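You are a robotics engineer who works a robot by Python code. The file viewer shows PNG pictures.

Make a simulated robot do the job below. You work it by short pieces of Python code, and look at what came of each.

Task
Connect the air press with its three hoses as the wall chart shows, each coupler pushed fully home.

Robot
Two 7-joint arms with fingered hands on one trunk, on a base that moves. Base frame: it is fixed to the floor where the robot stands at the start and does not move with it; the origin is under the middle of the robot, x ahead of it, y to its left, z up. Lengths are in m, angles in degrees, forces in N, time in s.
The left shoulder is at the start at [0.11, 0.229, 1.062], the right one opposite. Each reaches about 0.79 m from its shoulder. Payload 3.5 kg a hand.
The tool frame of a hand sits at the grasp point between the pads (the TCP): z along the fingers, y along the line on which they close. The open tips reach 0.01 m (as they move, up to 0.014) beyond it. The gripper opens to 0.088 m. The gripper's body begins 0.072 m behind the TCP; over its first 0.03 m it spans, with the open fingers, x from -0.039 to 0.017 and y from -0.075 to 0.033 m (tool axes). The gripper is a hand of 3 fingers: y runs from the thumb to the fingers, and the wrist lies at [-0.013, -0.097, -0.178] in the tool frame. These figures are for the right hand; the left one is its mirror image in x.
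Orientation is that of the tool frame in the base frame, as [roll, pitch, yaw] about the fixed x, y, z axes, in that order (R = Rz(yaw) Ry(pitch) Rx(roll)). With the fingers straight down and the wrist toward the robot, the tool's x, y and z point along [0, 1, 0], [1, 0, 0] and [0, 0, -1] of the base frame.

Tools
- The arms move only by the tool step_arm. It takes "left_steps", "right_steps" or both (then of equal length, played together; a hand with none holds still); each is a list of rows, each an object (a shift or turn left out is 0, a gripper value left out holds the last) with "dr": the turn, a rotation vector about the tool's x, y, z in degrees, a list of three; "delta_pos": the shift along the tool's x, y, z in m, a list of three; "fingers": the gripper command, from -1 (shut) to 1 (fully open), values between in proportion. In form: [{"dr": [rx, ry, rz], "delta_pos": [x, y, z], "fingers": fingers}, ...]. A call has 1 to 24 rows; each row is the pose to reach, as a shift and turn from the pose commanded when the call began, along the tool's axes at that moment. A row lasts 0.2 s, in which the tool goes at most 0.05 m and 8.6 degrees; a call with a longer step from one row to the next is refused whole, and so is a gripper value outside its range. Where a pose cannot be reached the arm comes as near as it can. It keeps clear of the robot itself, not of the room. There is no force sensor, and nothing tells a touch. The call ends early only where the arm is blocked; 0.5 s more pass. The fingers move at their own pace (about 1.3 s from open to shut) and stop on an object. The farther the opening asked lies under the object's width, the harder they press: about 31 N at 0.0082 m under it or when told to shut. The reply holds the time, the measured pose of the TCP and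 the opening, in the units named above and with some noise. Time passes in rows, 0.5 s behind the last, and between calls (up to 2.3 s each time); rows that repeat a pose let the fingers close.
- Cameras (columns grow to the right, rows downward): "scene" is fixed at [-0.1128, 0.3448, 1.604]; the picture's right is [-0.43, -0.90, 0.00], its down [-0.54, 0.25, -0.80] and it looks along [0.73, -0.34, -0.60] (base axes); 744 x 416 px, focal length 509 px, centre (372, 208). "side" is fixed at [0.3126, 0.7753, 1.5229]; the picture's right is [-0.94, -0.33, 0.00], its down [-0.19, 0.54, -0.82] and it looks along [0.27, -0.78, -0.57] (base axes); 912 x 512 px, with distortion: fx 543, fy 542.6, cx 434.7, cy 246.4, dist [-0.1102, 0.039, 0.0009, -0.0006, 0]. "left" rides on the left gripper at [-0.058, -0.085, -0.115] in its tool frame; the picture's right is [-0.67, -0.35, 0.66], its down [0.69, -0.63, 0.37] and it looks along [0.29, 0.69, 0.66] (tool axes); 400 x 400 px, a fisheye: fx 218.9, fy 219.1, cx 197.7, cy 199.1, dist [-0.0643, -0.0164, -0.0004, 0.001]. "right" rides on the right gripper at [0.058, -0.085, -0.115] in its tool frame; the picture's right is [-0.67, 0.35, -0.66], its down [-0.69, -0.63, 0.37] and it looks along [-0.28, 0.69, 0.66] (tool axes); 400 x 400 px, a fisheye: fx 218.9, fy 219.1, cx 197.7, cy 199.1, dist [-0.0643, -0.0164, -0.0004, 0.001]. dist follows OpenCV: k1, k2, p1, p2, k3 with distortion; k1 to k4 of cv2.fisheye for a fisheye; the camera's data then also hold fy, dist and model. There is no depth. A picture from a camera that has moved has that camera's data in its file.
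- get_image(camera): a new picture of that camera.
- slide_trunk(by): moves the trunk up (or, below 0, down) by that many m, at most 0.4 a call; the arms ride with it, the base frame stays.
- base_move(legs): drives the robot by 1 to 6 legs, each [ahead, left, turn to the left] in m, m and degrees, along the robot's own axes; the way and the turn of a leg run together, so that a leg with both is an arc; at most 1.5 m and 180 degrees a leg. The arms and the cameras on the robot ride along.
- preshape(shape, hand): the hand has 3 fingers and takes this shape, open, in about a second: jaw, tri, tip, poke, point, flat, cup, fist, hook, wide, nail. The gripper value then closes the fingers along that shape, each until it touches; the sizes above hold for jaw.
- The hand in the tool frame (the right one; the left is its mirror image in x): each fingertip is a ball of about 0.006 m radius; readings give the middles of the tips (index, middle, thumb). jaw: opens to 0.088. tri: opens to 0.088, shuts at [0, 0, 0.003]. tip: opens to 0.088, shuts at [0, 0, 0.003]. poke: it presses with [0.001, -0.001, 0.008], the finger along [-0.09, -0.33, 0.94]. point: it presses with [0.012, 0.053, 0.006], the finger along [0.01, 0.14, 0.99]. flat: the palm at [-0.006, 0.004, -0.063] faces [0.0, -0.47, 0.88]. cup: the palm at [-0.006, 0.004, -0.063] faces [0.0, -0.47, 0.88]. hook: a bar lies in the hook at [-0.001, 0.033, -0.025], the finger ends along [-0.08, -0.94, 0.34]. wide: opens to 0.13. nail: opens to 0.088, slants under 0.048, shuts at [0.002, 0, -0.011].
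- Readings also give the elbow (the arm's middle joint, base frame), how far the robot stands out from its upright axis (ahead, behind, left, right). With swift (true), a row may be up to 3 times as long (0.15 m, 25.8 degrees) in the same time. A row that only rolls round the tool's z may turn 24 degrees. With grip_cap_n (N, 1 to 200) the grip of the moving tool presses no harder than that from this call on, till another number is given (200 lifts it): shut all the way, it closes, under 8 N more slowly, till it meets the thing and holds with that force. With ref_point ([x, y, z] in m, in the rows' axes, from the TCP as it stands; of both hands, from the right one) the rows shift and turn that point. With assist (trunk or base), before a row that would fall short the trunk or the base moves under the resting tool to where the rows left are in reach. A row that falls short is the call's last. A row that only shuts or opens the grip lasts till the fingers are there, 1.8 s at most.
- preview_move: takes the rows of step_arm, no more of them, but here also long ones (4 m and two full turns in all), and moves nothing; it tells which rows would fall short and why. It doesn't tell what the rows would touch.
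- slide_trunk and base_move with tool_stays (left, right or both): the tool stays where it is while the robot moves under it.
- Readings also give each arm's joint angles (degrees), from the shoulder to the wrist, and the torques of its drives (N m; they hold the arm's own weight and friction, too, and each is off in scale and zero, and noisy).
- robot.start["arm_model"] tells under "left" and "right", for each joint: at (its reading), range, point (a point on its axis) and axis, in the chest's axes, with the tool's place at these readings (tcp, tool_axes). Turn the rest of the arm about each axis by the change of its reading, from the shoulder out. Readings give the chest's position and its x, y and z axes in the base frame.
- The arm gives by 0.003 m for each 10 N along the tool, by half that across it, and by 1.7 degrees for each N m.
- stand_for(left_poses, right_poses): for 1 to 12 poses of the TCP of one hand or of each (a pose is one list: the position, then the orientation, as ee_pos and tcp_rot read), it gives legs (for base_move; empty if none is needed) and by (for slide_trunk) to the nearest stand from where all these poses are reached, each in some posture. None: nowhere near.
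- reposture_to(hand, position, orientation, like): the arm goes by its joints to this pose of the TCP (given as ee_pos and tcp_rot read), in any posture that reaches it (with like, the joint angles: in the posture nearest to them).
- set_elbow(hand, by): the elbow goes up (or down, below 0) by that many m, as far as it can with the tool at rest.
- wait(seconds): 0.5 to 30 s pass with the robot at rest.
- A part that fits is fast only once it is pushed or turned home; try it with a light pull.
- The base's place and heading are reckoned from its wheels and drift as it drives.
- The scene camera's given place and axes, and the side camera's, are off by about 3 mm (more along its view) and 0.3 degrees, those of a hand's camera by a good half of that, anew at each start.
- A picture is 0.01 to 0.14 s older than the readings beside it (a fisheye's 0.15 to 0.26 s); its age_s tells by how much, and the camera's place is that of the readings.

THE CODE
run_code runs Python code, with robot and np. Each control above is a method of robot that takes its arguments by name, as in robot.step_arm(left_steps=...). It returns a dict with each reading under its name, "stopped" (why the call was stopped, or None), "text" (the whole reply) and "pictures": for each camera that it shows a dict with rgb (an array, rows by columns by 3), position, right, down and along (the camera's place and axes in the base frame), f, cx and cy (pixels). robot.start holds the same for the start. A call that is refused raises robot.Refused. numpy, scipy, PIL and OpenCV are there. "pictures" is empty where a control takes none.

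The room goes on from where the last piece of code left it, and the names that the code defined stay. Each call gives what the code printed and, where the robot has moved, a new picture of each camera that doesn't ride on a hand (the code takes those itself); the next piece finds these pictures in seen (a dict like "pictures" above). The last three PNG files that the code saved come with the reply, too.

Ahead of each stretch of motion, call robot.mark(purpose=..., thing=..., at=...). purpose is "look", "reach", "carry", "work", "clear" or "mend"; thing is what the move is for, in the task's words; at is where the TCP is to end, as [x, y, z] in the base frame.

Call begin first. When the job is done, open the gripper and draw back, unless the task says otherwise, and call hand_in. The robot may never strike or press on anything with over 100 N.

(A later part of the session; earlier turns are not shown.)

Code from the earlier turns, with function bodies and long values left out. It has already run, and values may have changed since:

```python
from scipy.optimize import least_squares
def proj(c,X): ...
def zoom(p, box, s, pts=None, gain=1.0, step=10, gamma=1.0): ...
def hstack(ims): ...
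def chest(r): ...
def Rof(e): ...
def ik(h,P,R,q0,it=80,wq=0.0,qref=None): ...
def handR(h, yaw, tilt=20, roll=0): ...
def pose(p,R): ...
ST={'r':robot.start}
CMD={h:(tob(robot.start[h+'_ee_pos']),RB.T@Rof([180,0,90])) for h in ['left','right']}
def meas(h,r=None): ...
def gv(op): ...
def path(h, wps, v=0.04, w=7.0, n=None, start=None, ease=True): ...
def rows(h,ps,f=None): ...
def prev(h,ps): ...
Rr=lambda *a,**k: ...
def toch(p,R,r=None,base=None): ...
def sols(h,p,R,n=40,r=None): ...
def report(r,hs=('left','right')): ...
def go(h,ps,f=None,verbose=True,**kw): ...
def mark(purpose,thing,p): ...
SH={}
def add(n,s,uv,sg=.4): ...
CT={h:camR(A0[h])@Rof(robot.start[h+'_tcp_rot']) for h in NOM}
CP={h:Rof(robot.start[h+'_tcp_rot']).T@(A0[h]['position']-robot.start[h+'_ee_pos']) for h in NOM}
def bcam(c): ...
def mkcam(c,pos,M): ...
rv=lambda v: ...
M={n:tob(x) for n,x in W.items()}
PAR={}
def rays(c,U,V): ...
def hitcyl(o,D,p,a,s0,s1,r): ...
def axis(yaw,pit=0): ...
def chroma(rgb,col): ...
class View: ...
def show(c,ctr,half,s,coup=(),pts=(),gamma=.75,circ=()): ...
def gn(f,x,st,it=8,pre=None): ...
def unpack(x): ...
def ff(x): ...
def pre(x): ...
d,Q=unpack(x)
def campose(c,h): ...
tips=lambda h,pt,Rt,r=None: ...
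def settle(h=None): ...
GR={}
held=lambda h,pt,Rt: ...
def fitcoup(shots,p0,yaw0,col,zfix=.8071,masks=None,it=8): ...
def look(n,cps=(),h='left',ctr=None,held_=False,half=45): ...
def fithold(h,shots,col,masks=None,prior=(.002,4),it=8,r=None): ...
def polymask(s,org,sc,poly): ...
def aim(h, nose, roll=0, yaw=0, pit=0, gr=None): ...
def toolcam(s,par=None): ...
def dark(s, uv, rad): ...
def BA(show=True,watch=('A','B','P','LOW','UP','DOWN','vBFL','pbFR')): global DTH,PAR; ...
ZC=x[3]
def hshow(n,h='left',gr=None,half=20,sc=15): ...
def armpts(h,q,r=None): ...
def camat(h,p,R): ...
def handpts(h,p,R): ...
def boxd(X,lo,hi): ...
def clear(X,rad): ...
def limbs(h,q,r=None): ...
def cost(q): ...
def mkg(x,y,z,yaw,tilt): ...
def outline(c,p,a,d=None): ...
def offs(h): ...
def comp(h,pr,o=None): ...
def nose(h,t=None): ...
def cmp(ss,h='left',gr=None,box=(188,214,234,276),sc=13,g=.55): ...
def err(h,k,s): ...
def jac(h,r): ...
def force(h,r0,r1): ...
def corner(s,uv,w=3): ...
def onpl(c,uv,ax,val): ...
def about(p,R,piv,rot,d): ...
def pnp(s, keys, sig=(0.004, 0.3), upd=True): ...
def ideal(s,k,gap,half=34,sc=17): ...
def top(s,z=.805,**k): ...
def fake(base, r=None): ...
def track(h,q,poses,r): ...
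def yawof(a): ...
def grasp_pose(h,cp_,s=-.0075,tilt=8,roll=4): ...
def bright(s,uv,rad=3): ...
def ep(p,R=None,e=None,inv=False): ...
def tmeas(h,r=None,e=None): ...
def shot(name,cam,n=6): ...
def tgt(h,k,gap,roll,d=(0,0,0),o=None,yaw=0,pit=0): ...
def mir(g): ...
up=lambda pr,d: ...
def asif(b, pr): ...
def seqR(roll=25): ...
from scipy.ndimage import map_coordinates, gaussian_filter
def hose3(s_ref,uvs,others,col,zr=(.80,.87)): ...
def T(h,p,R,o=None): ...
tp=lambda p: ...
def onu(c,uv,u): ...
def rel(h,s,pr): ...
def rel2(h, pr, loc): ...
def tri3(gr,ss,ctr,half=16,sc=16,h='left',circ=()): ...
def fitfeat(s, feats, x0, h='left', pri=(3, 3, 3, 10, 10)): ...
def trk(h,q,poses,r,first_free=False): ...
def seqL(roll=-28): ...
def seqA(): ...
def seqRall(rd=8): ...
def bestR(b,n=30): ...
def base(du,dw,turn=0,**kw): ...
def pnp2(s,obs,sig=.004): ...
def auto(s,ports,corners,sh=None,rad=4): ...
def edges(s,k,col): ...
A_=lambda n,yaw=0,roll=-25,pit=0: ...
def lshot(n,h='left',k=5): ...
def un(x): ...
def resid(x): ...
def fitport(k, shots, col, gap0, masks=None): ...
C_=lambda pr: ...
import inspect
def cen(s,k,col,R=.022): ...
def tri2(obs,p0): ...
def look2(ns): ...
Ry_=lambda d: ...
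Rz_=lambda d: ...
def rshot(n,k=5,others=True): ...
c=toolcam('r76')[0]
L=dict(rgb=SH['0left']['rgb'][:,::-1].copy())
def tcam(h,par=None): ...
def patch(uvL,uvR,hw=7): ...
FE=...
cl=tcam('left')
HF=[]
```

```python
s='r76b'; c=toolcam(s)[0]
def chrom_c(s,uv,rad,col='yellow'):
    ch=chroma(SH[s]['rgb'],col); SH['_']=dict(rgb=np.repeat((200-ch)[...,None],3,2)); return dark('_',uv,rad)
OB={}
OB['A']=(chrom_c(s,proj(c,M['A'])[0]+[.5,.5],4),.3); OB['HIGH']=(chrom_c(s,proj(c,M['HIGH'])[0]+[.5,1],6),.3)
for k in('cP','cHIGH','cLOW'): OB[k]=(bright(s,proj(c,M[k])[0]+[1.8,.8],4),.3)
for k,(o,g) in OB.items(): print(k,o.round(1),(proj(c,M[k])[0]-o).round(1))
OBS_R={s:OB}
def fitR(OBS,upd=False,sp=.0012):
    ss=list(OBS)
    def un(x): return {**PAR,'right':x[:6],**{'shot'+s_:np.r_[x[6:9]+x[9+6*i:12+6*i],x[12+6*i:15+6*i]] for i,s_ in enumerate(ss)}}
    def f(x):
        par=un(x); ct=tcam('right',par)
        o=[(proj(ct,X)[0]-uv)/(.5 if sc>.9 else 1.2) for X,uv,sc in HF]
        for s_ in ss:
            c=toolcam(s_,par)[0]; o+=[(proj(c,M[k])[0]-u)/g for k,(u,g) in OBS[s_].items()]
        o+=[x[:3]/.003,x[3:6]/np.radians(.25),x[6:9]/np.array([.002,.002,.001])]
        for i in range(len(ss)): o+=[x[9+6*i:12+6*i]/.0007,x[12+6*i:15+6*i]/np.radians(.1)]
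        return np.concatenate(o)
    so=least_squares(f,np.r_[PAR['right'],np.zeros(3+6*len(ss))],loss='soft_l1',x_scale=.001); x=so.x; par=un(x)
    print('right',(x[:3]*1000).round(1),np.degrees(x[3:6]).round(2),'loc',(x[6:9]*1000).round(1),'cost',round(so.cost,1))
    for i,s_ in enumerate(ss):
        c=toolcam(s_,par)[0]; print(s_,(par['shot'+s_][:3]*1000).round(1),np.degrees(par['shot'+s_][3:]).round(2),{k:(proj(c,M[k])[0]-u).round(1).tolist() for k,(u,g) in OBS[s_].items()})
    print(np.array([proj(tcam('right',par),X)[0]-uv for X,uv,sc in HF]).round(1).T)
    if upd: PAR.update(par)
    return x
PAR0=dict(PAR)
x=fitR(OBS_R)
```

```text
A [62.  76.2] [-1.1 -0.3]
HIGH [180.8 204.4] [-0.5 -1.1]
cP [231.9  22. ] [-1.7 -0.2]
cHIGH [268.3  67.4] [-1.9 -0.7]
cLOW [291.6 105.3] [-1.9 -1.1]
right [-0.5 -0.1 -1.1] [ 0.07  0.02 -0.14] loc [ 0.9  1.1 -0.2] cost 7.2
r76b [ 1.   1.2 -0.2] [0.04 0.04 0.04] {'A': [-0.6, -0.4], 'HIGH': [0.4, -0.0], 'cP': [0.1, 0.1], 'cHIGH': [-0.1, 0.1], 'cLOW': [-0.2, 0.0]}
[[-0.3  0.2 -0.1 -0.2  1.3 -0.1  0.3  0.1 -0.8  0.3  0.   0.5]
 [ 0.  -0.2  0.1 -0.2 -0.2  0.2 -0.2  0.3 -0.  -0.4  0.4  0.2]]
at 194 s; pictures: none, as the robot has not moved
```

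```python
x=fitR(OBS_R,True); LR=np.array([.0008,.0012,0.0])
g1=grasp_pose('right',Q['R1'],s=-.008); g1[0][2]=.8118
hov=up(g1,[0,0,.03])
oR=offs('right'); print(oR[0])
ps=path('right',[(np.array([.585,-.525,.89])-LR,hov[1]),(hov[0]-LR-[0,0,.001],hov[1])],v=.04)
print(len(ps)); pr=robot.preview_move(right_steps=rows('right',ps)); print(pr['text'])
mark('reach','red hose, first coupler',g1[0])
fs=list(np.linspace(1,gv(.022),len(ps)-1))+[gv(.022)]
r=go('right',ps,fs); settle(); report(ST['r'],['right'])
def rshot(n,k=6,others=True):
    shot('r'+n,'right',k); PAR['shotr'+n]=np.r_[LR,0,0,0]
    if others: shot('c'+n,'scene',k); shot('s'+n,'side',k)
rshot('77',12)
c=toolcam('r77')[0]
hstack([show(c,Q['R1'][0],45,10,[Q['R1'],Q['R2']],gamma=.6),show(c,M['LOW'],45,10,[(M['LOW']-[.01,0,0],np.array([1.,0,0]))],pts=[M[k] for k in('HIGH','lH1','lH2','lH3','lH4','lL1','lL2','lL3','lL4')],gamma=.5)]).save('a.png')
zoom(SH['r77'],(0,0,400,400),3,gamma=.7,step=20,pts=[proj(c,v)[0]-.5 for v in M.values()]).save('b.png')
```

```text
right [-0.5 -0.1 -1.1] [ 0.07  0.02 -0.14] loc [ 0.9  1.1 -0.2] cost 7.2
r76b [ 1.   1.2 -0.2] [0.04 0.04 0.04] {'A': [-0.6, -0.4], 'HIGH': [0.4, -0.0], 'cP': [0.1, 0.1], 'cHIGH': [-0.1, 0.1], 'cLOW': [-0.2, 0.0]}
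[[-0.3  0.2 -0.1 -0.2  1.3 -0.1  0.3  0.1 -0.8  0.3  0.   0.5]
 [ 0.  -0.2  0.1 -0.2 -0.2  0.2 -0.2  0.3 -0.  -0.4  0.4  0.2]]
[0.0011 0.0007 0.0009]
8
every row is in reach
right fingertips at the last pose, as now bent (base frame): [[0.817, -0.274, 0.842], [0.821, -0.287, 0.843], [0.722, -0.303, 0.836]]
right t 195.7 tcp [ 0.6192 -0.5454  0.8395] err mm [ 1.3 -1.5 -1.3] rot err [ 0.1  0.1 -0.1] open 0.0235 
  q [49.1, 93.7, -41.2, 82.1, 93.2, -47.8, 24.4] elbow [ 0.227 -0.487  1.058] tq [8.01, 13.33, 5.41, -0.47, -0.28, 0.34, 0.13] 
  tips [[0.0049, 0.0139, 0.0027], [-0.009, 0.015, 0.0015], [0.0007, -0.0153, 0.0006]]
right t 196.2 tcp [ 0.6191 -0.5454  0.8396] err mm [ 1.2 -1.5 -1.2] rot err [ 0.1  0.1 -0.1] open 0.0206 
  q [49.1, 93.7, -41.2, 82.2, 93.1, -47.8, 24.5] elbow [ 0.227 -0.487  1.058] tq [8.36, 13.07, 5.48, -0.67, -0.25, 0.31, 0.15] 
  tips [[0.0048, 0.0174, 0.0025], [-0.0092, 0.0163, 0.0031], [0.0002, -0.0171, 0.0026]]
origin (118, 209) scale 10
origin (192, 186) scale 10
at 196 s; pictures: scene, side, a.png, b.png
```

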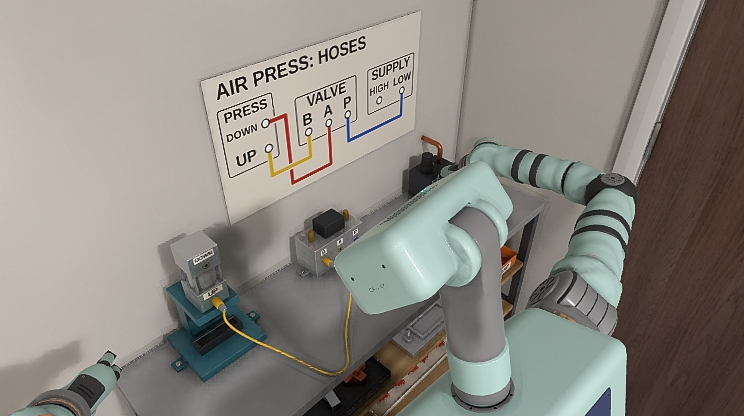

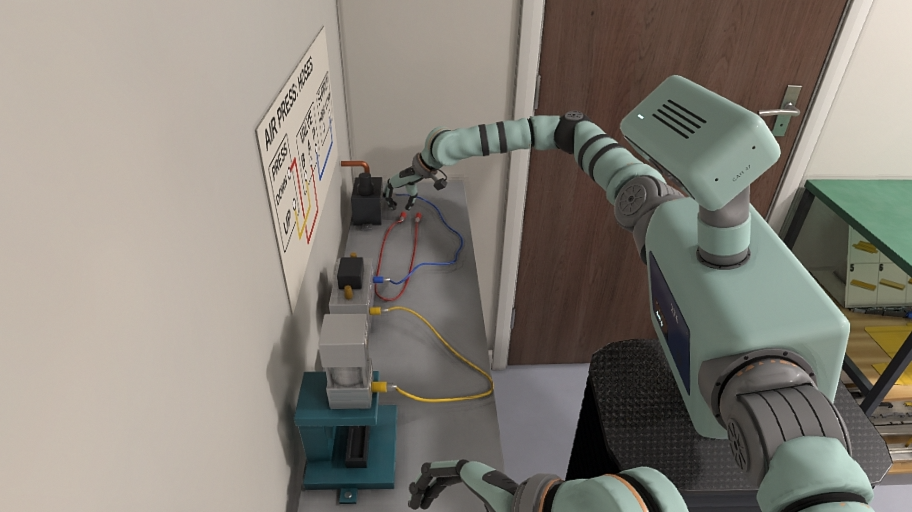

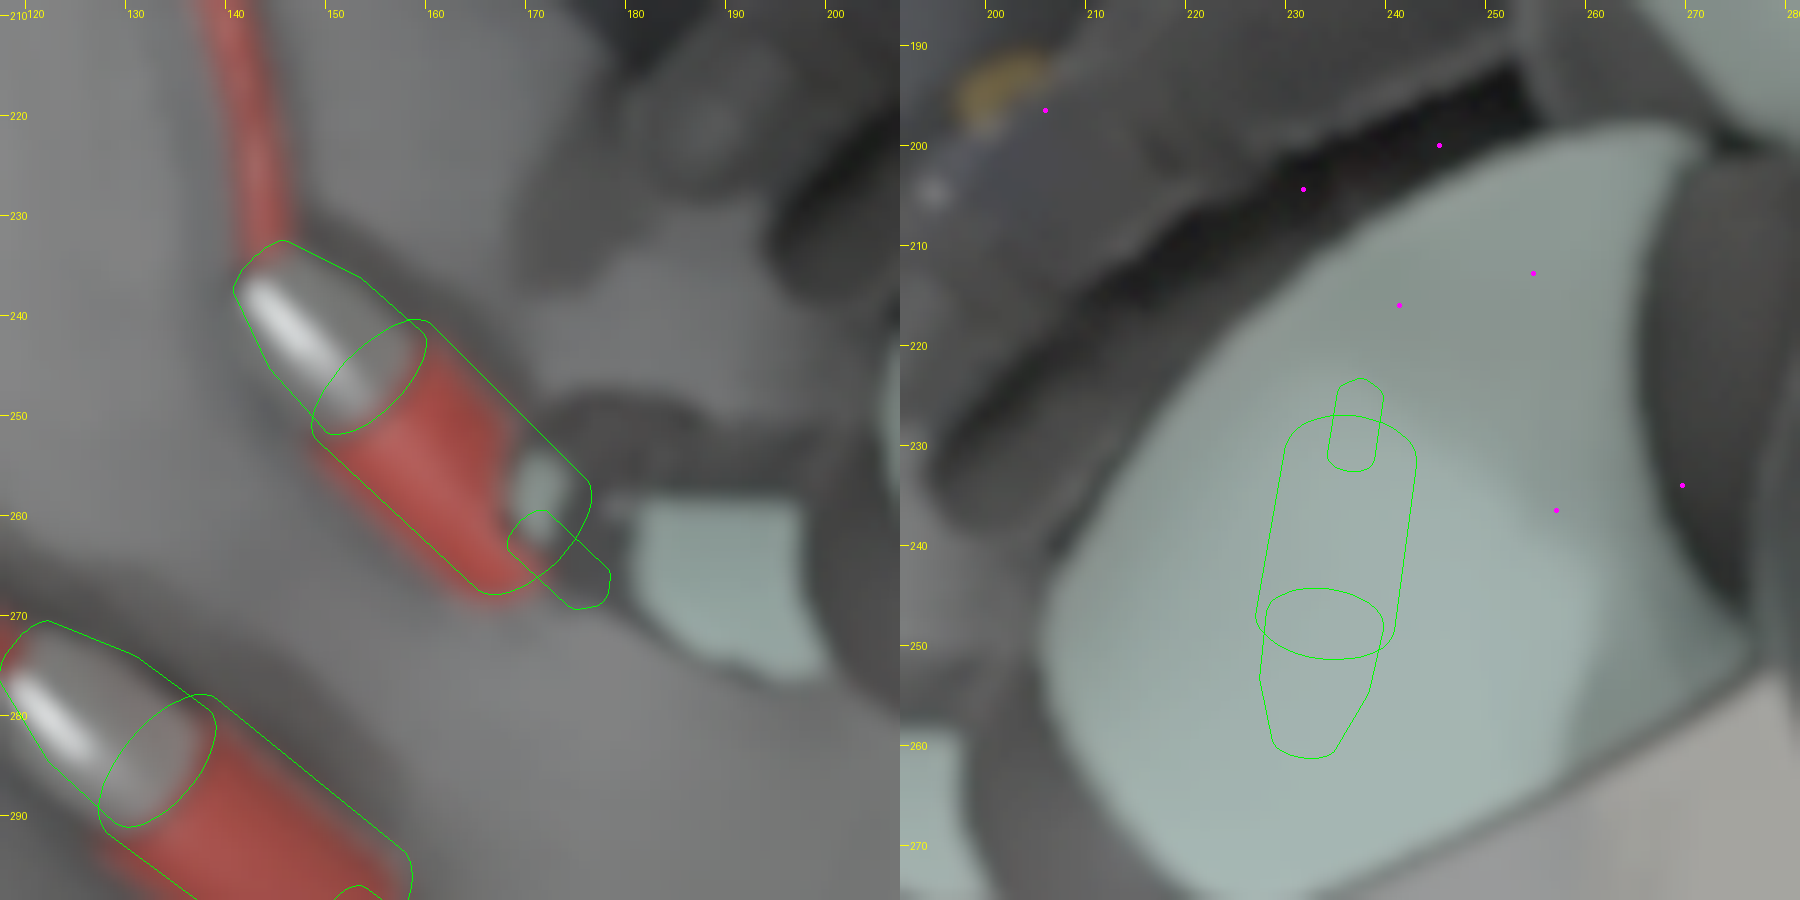

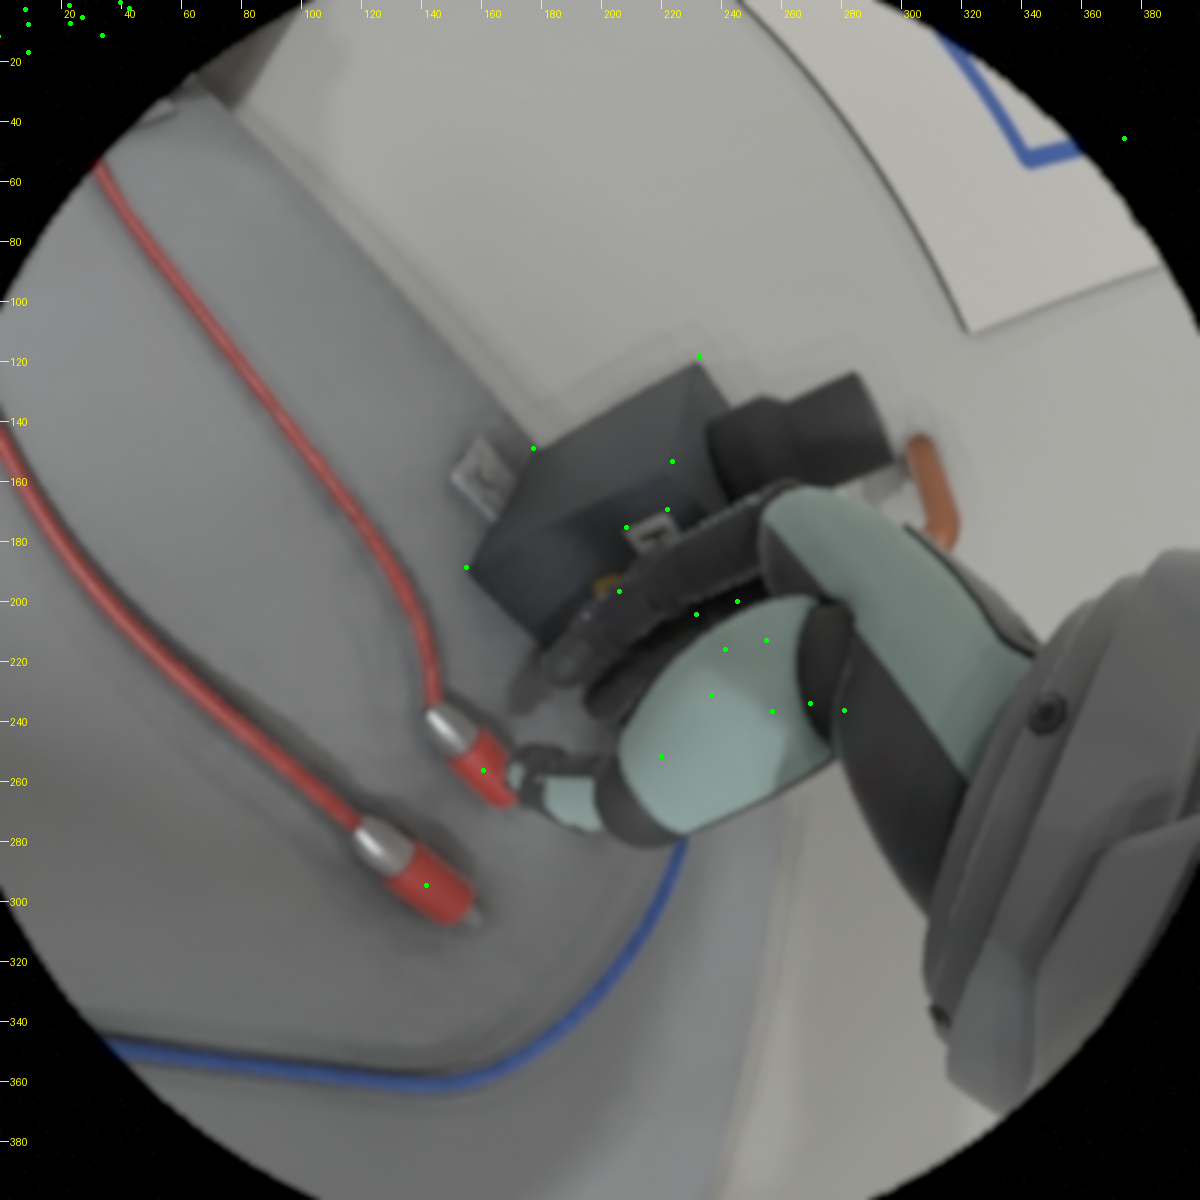

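```python
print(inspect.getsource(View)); print(ZC)
f2=fitcoup(['r77'],Q['R2'][0],-96.9,'red',zfix=ZC); print((f2[0]-Q['R2'][0])*1000)
f2b=fitcoup(['r76b'],Q['R2'][0],-96.9,'red',zfix=ZC); print((f2b[0]-Q['R2'][0])*1000)
f1b=fitcoup(['r76b'],Q['R1'][0],-96.6,'red',zfix=ZC); print((f1b[0]-Q['R1'][0])*1000)
c=toolcam('r77')[0]
f1=(Q['R1'][0]+f2[0]-Q['R2'][0],Q['R1'][1])
show(c,(Q['R1'][0]+Q['R2'][0])/2,48,12,[f1,f2],gamma=.6).save('a.png')
```

```text
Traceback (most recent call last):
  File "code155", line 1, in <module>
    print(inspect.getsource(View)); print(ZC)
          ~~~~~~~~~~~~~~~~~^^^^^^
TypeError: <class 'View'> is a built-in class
at 196 s; pictures: none, as the robot has not moved
```

```python
print(ZC)
f2=fitcoup(['r77'],Q['R2'][0],-96.9,'red',zfix=ZC); print((f2[0]-Q['R2'][0])*1000)
f2b=fitcoup(['r76b'],Q['R2'][0],-96.9,'red',zfix=ZC); print((f2b[0]-Q['R2'][0])*1000)
f1b=fitcoup(['r76b'],Q['R1'][0],-96.6,'red',zfix=ZC); print((f1b[0]-Q['R1'][0])*1000)
c=toolcam('r77')[0]
f1=(Q['R1'][0]+f2[0]-Q['R2'][0],Q['R1'][1])
show(c,(Q['R1'][0]+Q['R2'][0])/2,48,12,[f1,f2],gamma=.6).save('a.png')
```

```text
0.8079033162430623
fit [  0.5773  -0.5454 -97.1824] [0.     0.     0.1432]
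[-1.3967  0.5896  0.    ]
fit [  0.5768  -0.5439 -98.2165] [0.0001 0.0001 0.7669]
[-1.8802  2.1265  0.    ]
fit [  0.6151  -0.549  -97.6079] [0.0001 0.0001 0.7452]
[-1.8963  1.5297  0.    ]
origin (105, 225) scale 12
at 196 s; pictures: a.png
```

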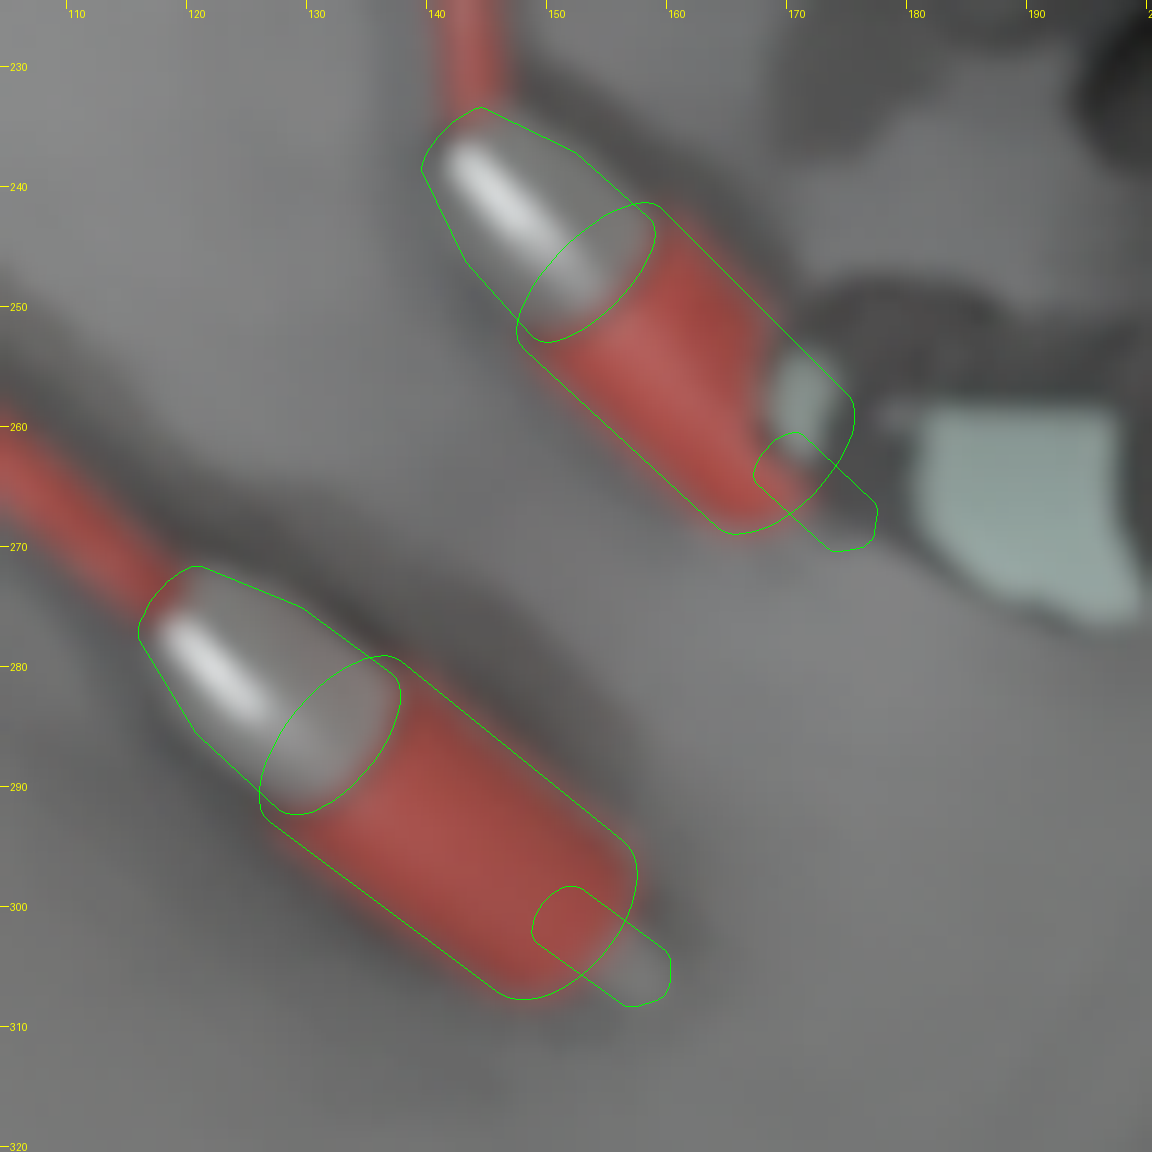

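```python
f1=(Q['R1'][0]+[-.0012,.0004,0],Q['R1'][1])
g1=grasp_pose('right',f1,s=-.008); g1[0][2]=.8118
tg=rel2('right',g1,LR)
ps=path('right',[(tg[0]+[0,0,.012],tg[1]),tg],v=.008); print(len(ps))
r=go('right',ps); settle(); report(ST['r'],['right'])
rshot('78',12,False)
c,(pt,Rt)=toolcam('r78'); print('tcp',pt,g1[0]); print('in tool',(Rt.T@(f1[0]-pt)*1000).round(1))
f2c=fitcoup(['r78'],f2[0],-96.9,'red',zfix=ZC); print((f2c[0]-f2[0])*1000)
show(c,(Q['R1'][0]+Q['R2'][0])/2,55,10,[f1,f2],gamma=.6,pts=tips('right',pt,Rt)).save('a.png')
```

```text
6
right t 197.7 tcp [ 0.6156 -0.5417  0.812 ] err mm [ 0.2  0.2 -1. ] rot err [ 0.2  0.3 -0.2] open 0.021 
  q [46.7, 92.3, -42.0, 82.5, 89.2, -44.2, 25.8] elbow [ 0.227 -0.487  1.047] tq [8.64, 12.67, 5.08, -0.7, -0.26, 0.22, 0.11] 
  tips [[0.0048, 0.0174, 0.0025], [-0.0092, 0.0163, 0.0031], [0.0002, -0.0171, 0.0026]]
right t 198.2 tcp [ 0.6157 -0.5418  0.8121] err mm [ 0.2  0.2 -0.9] rot err [ 0.2  0.3 -0.2] open 0.021 
  q [46.7, 92.3, -42.0, 82.5, 89.2, -44.2, 25.8] elbow [ 0.227 -0.487  1.047] tq [8.32, 13.1, 5.46, -0.52, -0.19, 0.29, 0.11] 
  tips [[0.0048, 0.0174, 0.0025], [-0.0092, 0.0163, 0.0031], [0.0002, -0.0171, 0.0026]]
tcp [ 0.6165 -0.5406  0.8121] [ 0.6175 -0.5423  0.8118]
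in tool [-8.9  0.1  5.5]
fit [  0.5763  -0.5433 -97.955 ] [0.     0.     0.1117]
[-1.0268  2.0698  0.    ]
origin (128, 213) scale 10
at 198 s; pictures: scene, side, a.png
```

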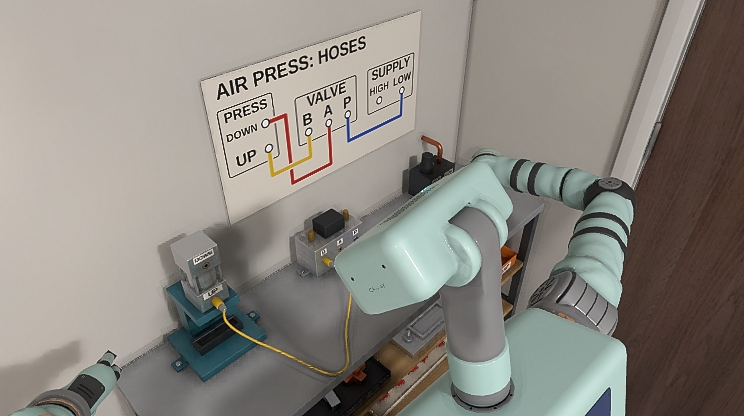

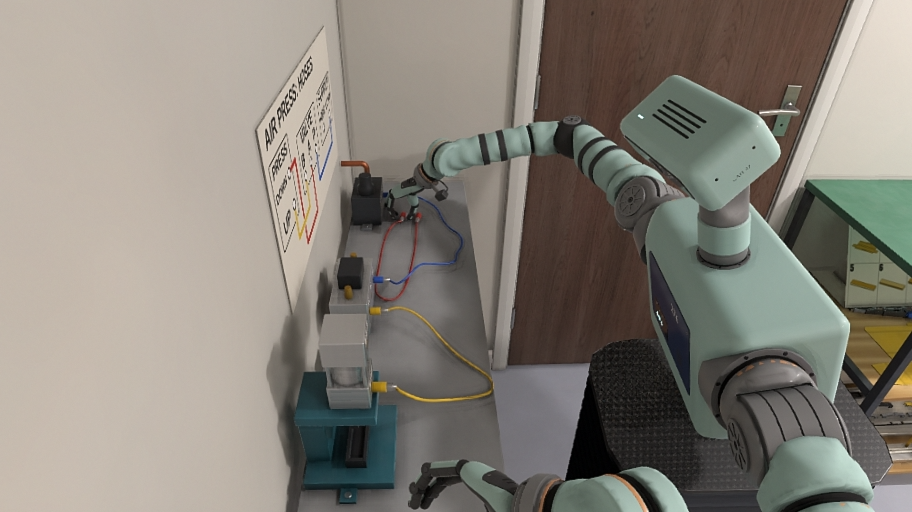

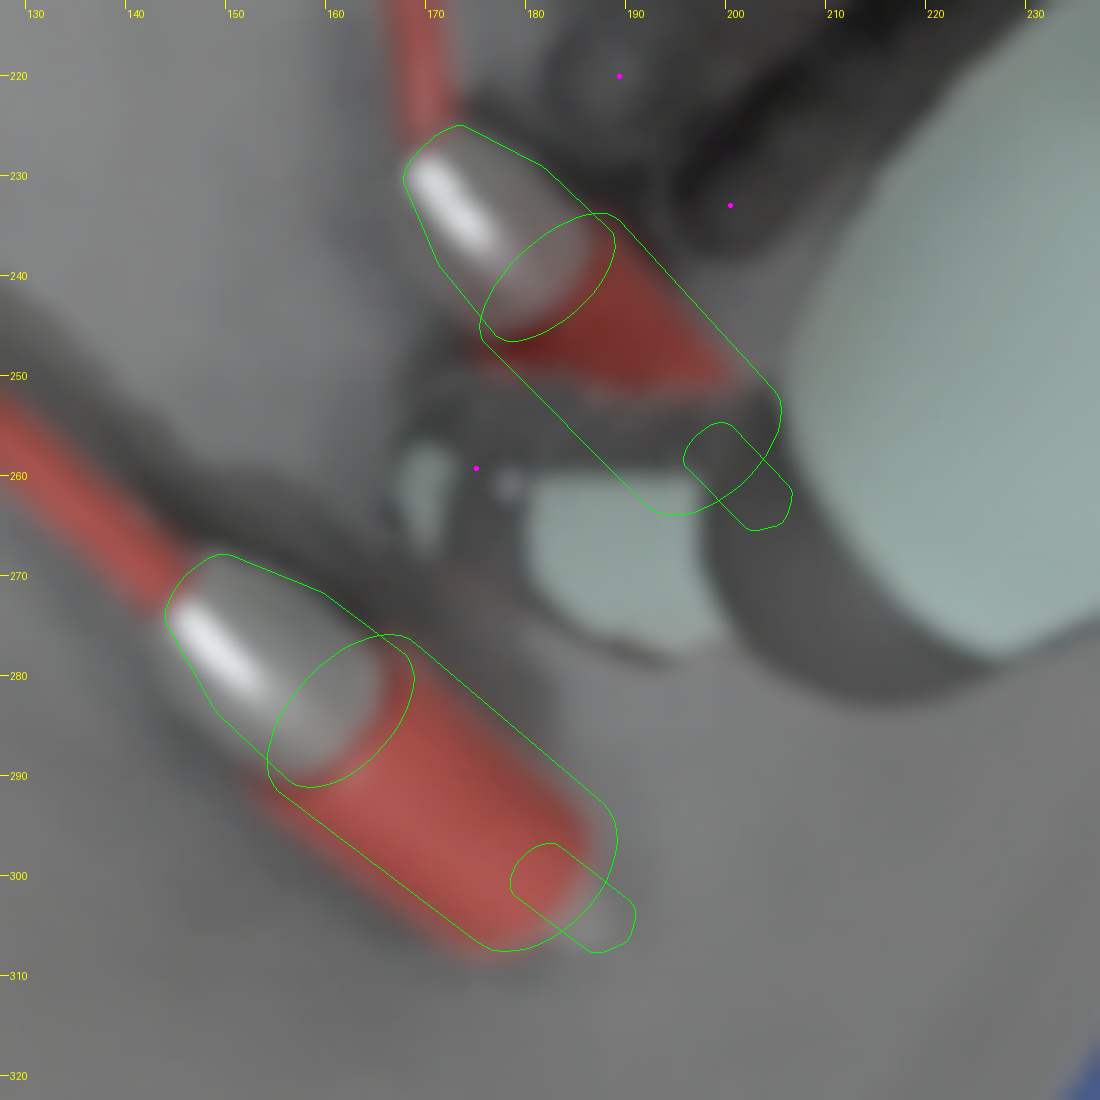

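```python
G0=up(CMD['right'],[0,0,-.001])
mark('reach','red hose, first coupler',G0[0])
r=go('right',[G0,G0],[gv(.022),-1],grip_cap_n=5)
rshot('79',6,False)
mark('carry','red hose, first coupler to valve A',M['A']-[.018,0,0])
r=go('right',[up(G0,[0,0,z]) for z in(.003,.009,.016)],-1); settle(); report(ST['r'],['right'])
rshot('80',12,False)
GR['right']=mir(mkg(8,-.6,5.5,-2,7))
cmp(['r79','r80'],'right',box=(160,216,216,276),sc=14).save('a.png')
```

```text
right t 199.5 tcp [ 0.6152 -0.5421  0.8115] err mm [-0.3 -0.1 -0.5] rot err [ 0.2  0.3 -0.2] open 0.0078 
  q [46.6, 92.3, -42.0, 82.5, 89.2, -44.1, 25.7] elbow [ 0.224 -0.488  1.048] tq [7.81, 13.3, 5.22, -0.59, -0.2, 0.28, 0.1] 
  tips [[0.0046, 0.0082, 0.0041], [-0.0086, 0.0106, 0.0036], [0.0001, -0.0115, 0.003]]
right t 200.5 tcp [ 0.6163 -0.5419  0.8282] err mm [0.8 0.1 0.2] rot err [ 0.2  0.3 -0.2] open 0.0069 
  q [47.6, 93.4, -41.4, 83.0, 91.0, -46.0, 25.6] elbow [ 0.222 -0.491  1.052] tq [8.68, 12.83, 5.39, -0.69, -0.2, 0.24, 0.1] 
  tips [[0.0056, 0.0103, 0.0041], [-0.0086, 0.0106, 0.0036], [0.0001, -0.0115, 0.003]]
right t 201.0 tcp [ 0.6163 -0.5419  0.8281] err mm [0.8 0.1 0.1] rot err [ 0.2  0.3 -0.2] open 0.0069 
  q [47.6, 93.4, -41.4, 83.0, 91.0, -46.0, 25.6] elbow [ 0.222 -0.491  1.052] tq [8.41, 12.51, 5.46, -0.71, -0.19, 0.27, 0.11] 
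  tips [[0.0056, 0.0103, 0.0041], [-0.0086, 0.0106, 0.0036], [0.0001, -0.0115, 0.003]]
at 201 s; pictures: scene, side, a.png
```

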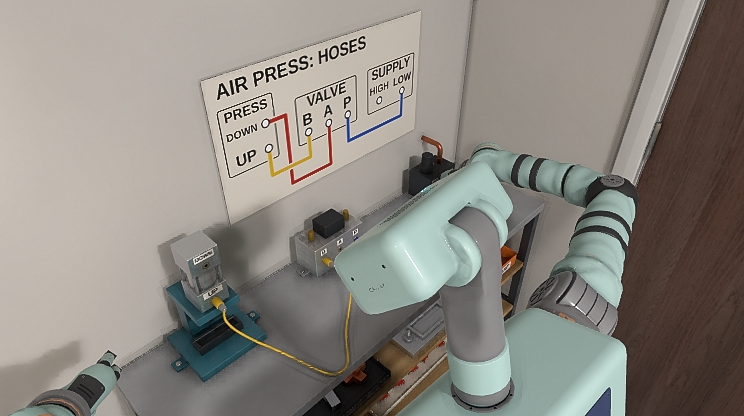

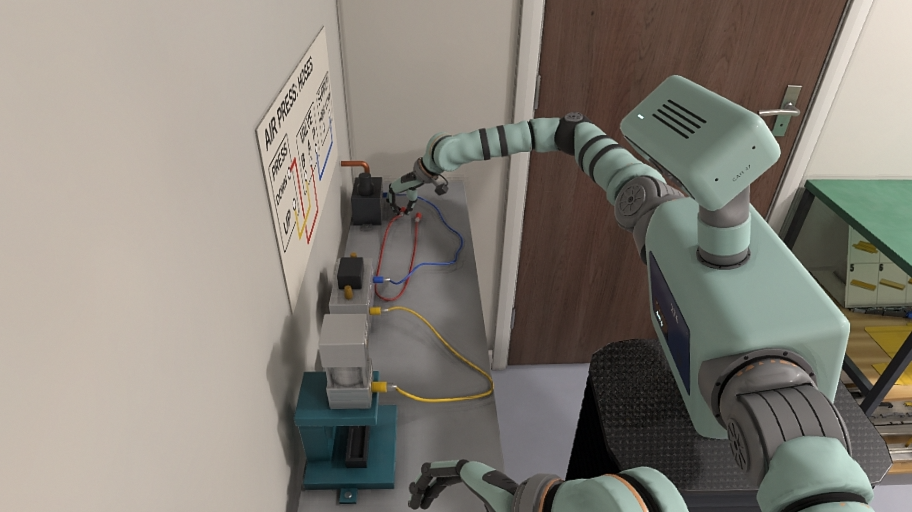

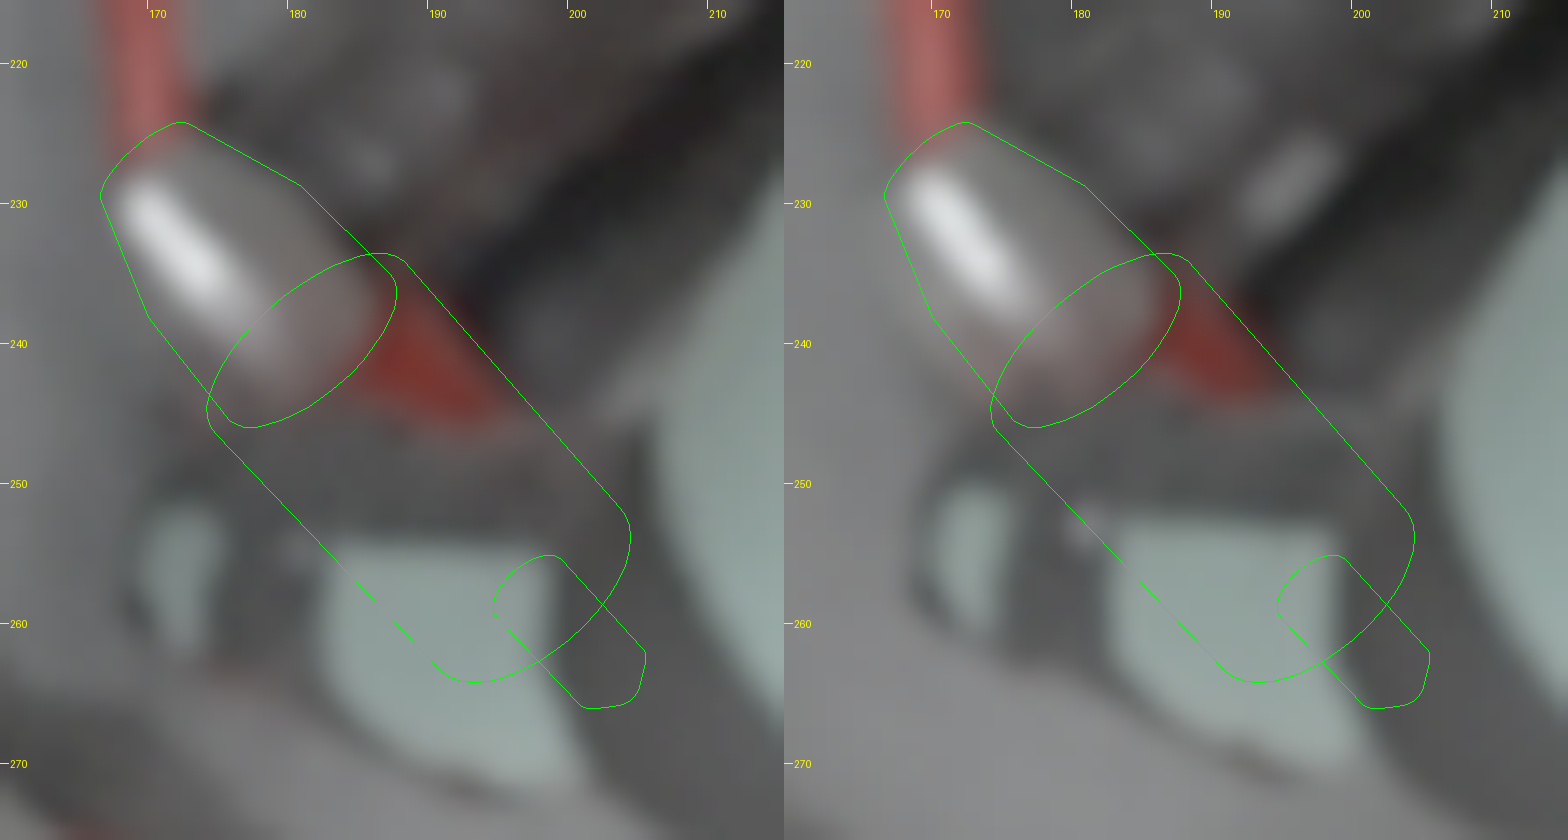

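```python
LC=np.array([.0012,.0014,.0004])
wps=[aim('right',np.array([.613,-.54,.86]),4,-88),aim('right',np.array([.615,-.39,.895]),4,-48),aim('right',np.array([.630,-.235,.885]),4,-10),aim('right',M['A']+[-.026,0,.012],4,0),aim('right',M['A']+[-.02,0,0],4,0)]
wps=[(p-LC,R) for p,R in wps]
o=trk('right',np.array(ST['r']['right_joint angles']),wps,ST['r']); print({k:np.round(v,3) for k,v in o.items()})
ps=path('right',wps,v=.028,w=6); print(len(ps)); pr=robot.preview_move(right_steps=rows('right',ps[:24])); print(pr['text'])
print(np.array([nose('right',p)[0] for p in ps]).round(3))
```

```text
{'margin': np.float64(25.827), 'clear': np.float64(0.075), 'err': np.float64(0.0), 'step': np.float64(7.846), 'Q': array([[ 48.279,  96.354, -38.535,  85.682, 104.489, -48.351,  10.814],
       [ 50.737,  93.942, -31.347,  97.036, 128.379, -61.11 , -19.786],
       [ 65.816,  72.95 , -36.252,  94.191, 137.269, -84.571, -32.436],
       [ 67.906,  64.407, -39.059,  87.105, 138.173, -90.243, -40.212],
       [ 67.513,  62.859, -39.38 ,  85.08 , 137.11 , -89.985, -41.784]])}
19
every row is in reach
right fingertips at the last pose, as now bent (base frame): [[0.645, 0.034, 0.84], [0.658, 0.04, 0.842], [0.658, 0.017, 0.84]]
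[[ 0.611 -0.567  0.829]
 [ 0.611 -0.558  0.843]
 [ 0.612 -0.54   0.86 ]
 [ 0.612 -0.521  0.869]
 [ 0.612 -0.499  0.877]
 [ 0.611 -0.476  0.884]
 [ 0.611 -0.452  0.889]
 [ 0.612 -0.428  0.893]
 [ 0.613 -0.403  0.894]
 [ 0.615 -0.379  0.895]
 [ 0.617 -0.353  0.894]
 [ 0.62  -0.327  0.893]
 [ 0.622 -0.301  0.892]
 [ 0.624 -0.276  0.89 ]
 [ 0.627 -0.252  0.887]
 [ 0.63  -0.229  0.882]
 [ 0.639 -0.207  0.86 ]
 [ 0.646 -0.205  0.845]
 [ 0.649 -0.205  0.84 ]]
at 201 s; pictures: scene, side
```

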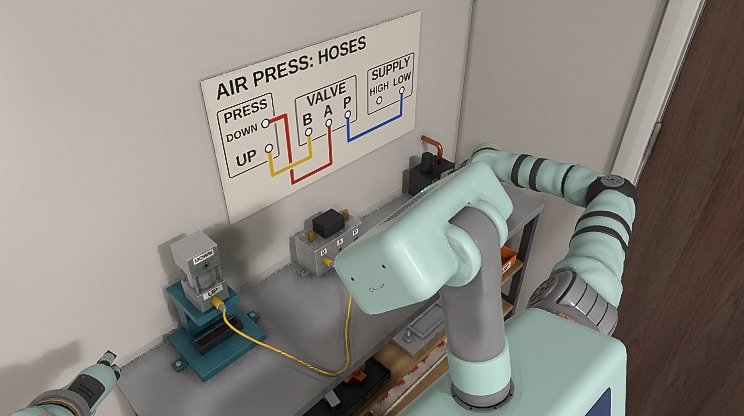

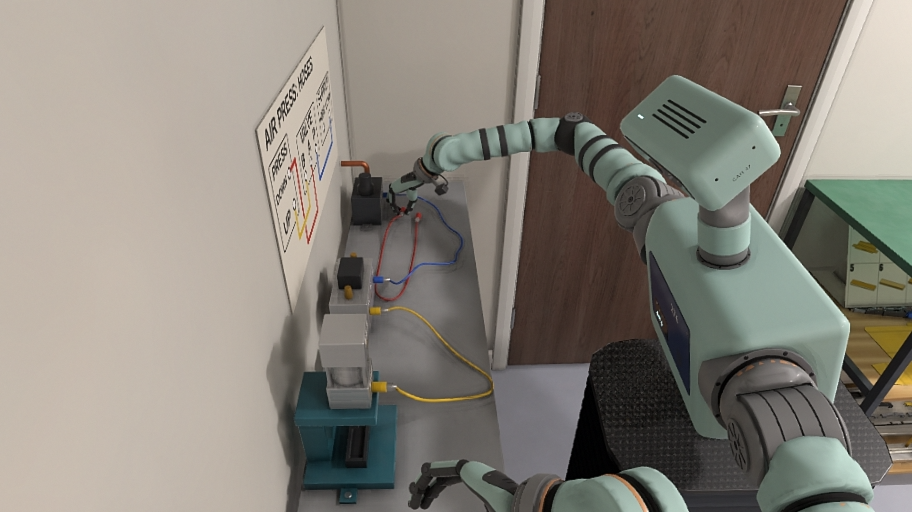

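```python
r=go('right',ps,-1); settle(); report(ST['r'],['right']); RA0=ST['r']
LR=LC-offs('right')[0]
rshot('81',12)
c,(pt,Rt)=toolcam('r81'); cp_=held('right',pt,Rt)
hstack([cmp(['r81'],'right',box=(160,216,216,276),sc=12),show(toolcam('s81')[0],M['A']-[.03,0,0],30,12,[cp_],gamma=.6,circ=[(M['A'],.007)])]).save('a.png')
zoom(SH['r81'],(0,0,400,400),4,gamma=.65,step=20,pts=[proj(c,v)[0]-.5 for v in M.values()]).save('b.png')
```

```text
right t 205.2 tcp [ 0.6195 -0.2048  0.8436] err mm [-1.1  0.4 -0.6] rot err [ 0.3 -0.1  0. ] open 0.0065 
  q [67.0, 63.9, -38.7, 86.4, 137.8, -89.8, -41.7] elbow [ 0.344 -0.423  0.981] tq [12.13, 8.8, 5.55, 1.54, 0.09, 0.37, 0.14] 
  tips [[0.0056, 0.0103, 0.0041], [-0.0086, 0.0106, 0.0036], [0.0001, -0.0106, 0.0027]]
right t 205.7 tcp [ 0.6194 -0.205   0.8438] err mm [-1.2  0.2 -0.4] rot err [ 0.3 -0.1 -0.1] open 0.0065 
  q [67.0, 63.9, -38.7, 86.5, 137.7, -89.7, -41.6] elbow [ 0.344 -0.423  0.981] tq [12.88, 8.57, 5.48, 1.13, 0.16, 0.29, 0.08] 
  tips [[0.0056, 0.0103, 0.0041], [-0.0086, 0.0106, 0.0036], [0.0001, -0.0106, 0.0027]]
origin (356, 265) scale 12
at 206 s; pictures: scene, side, a.png, b.png
```

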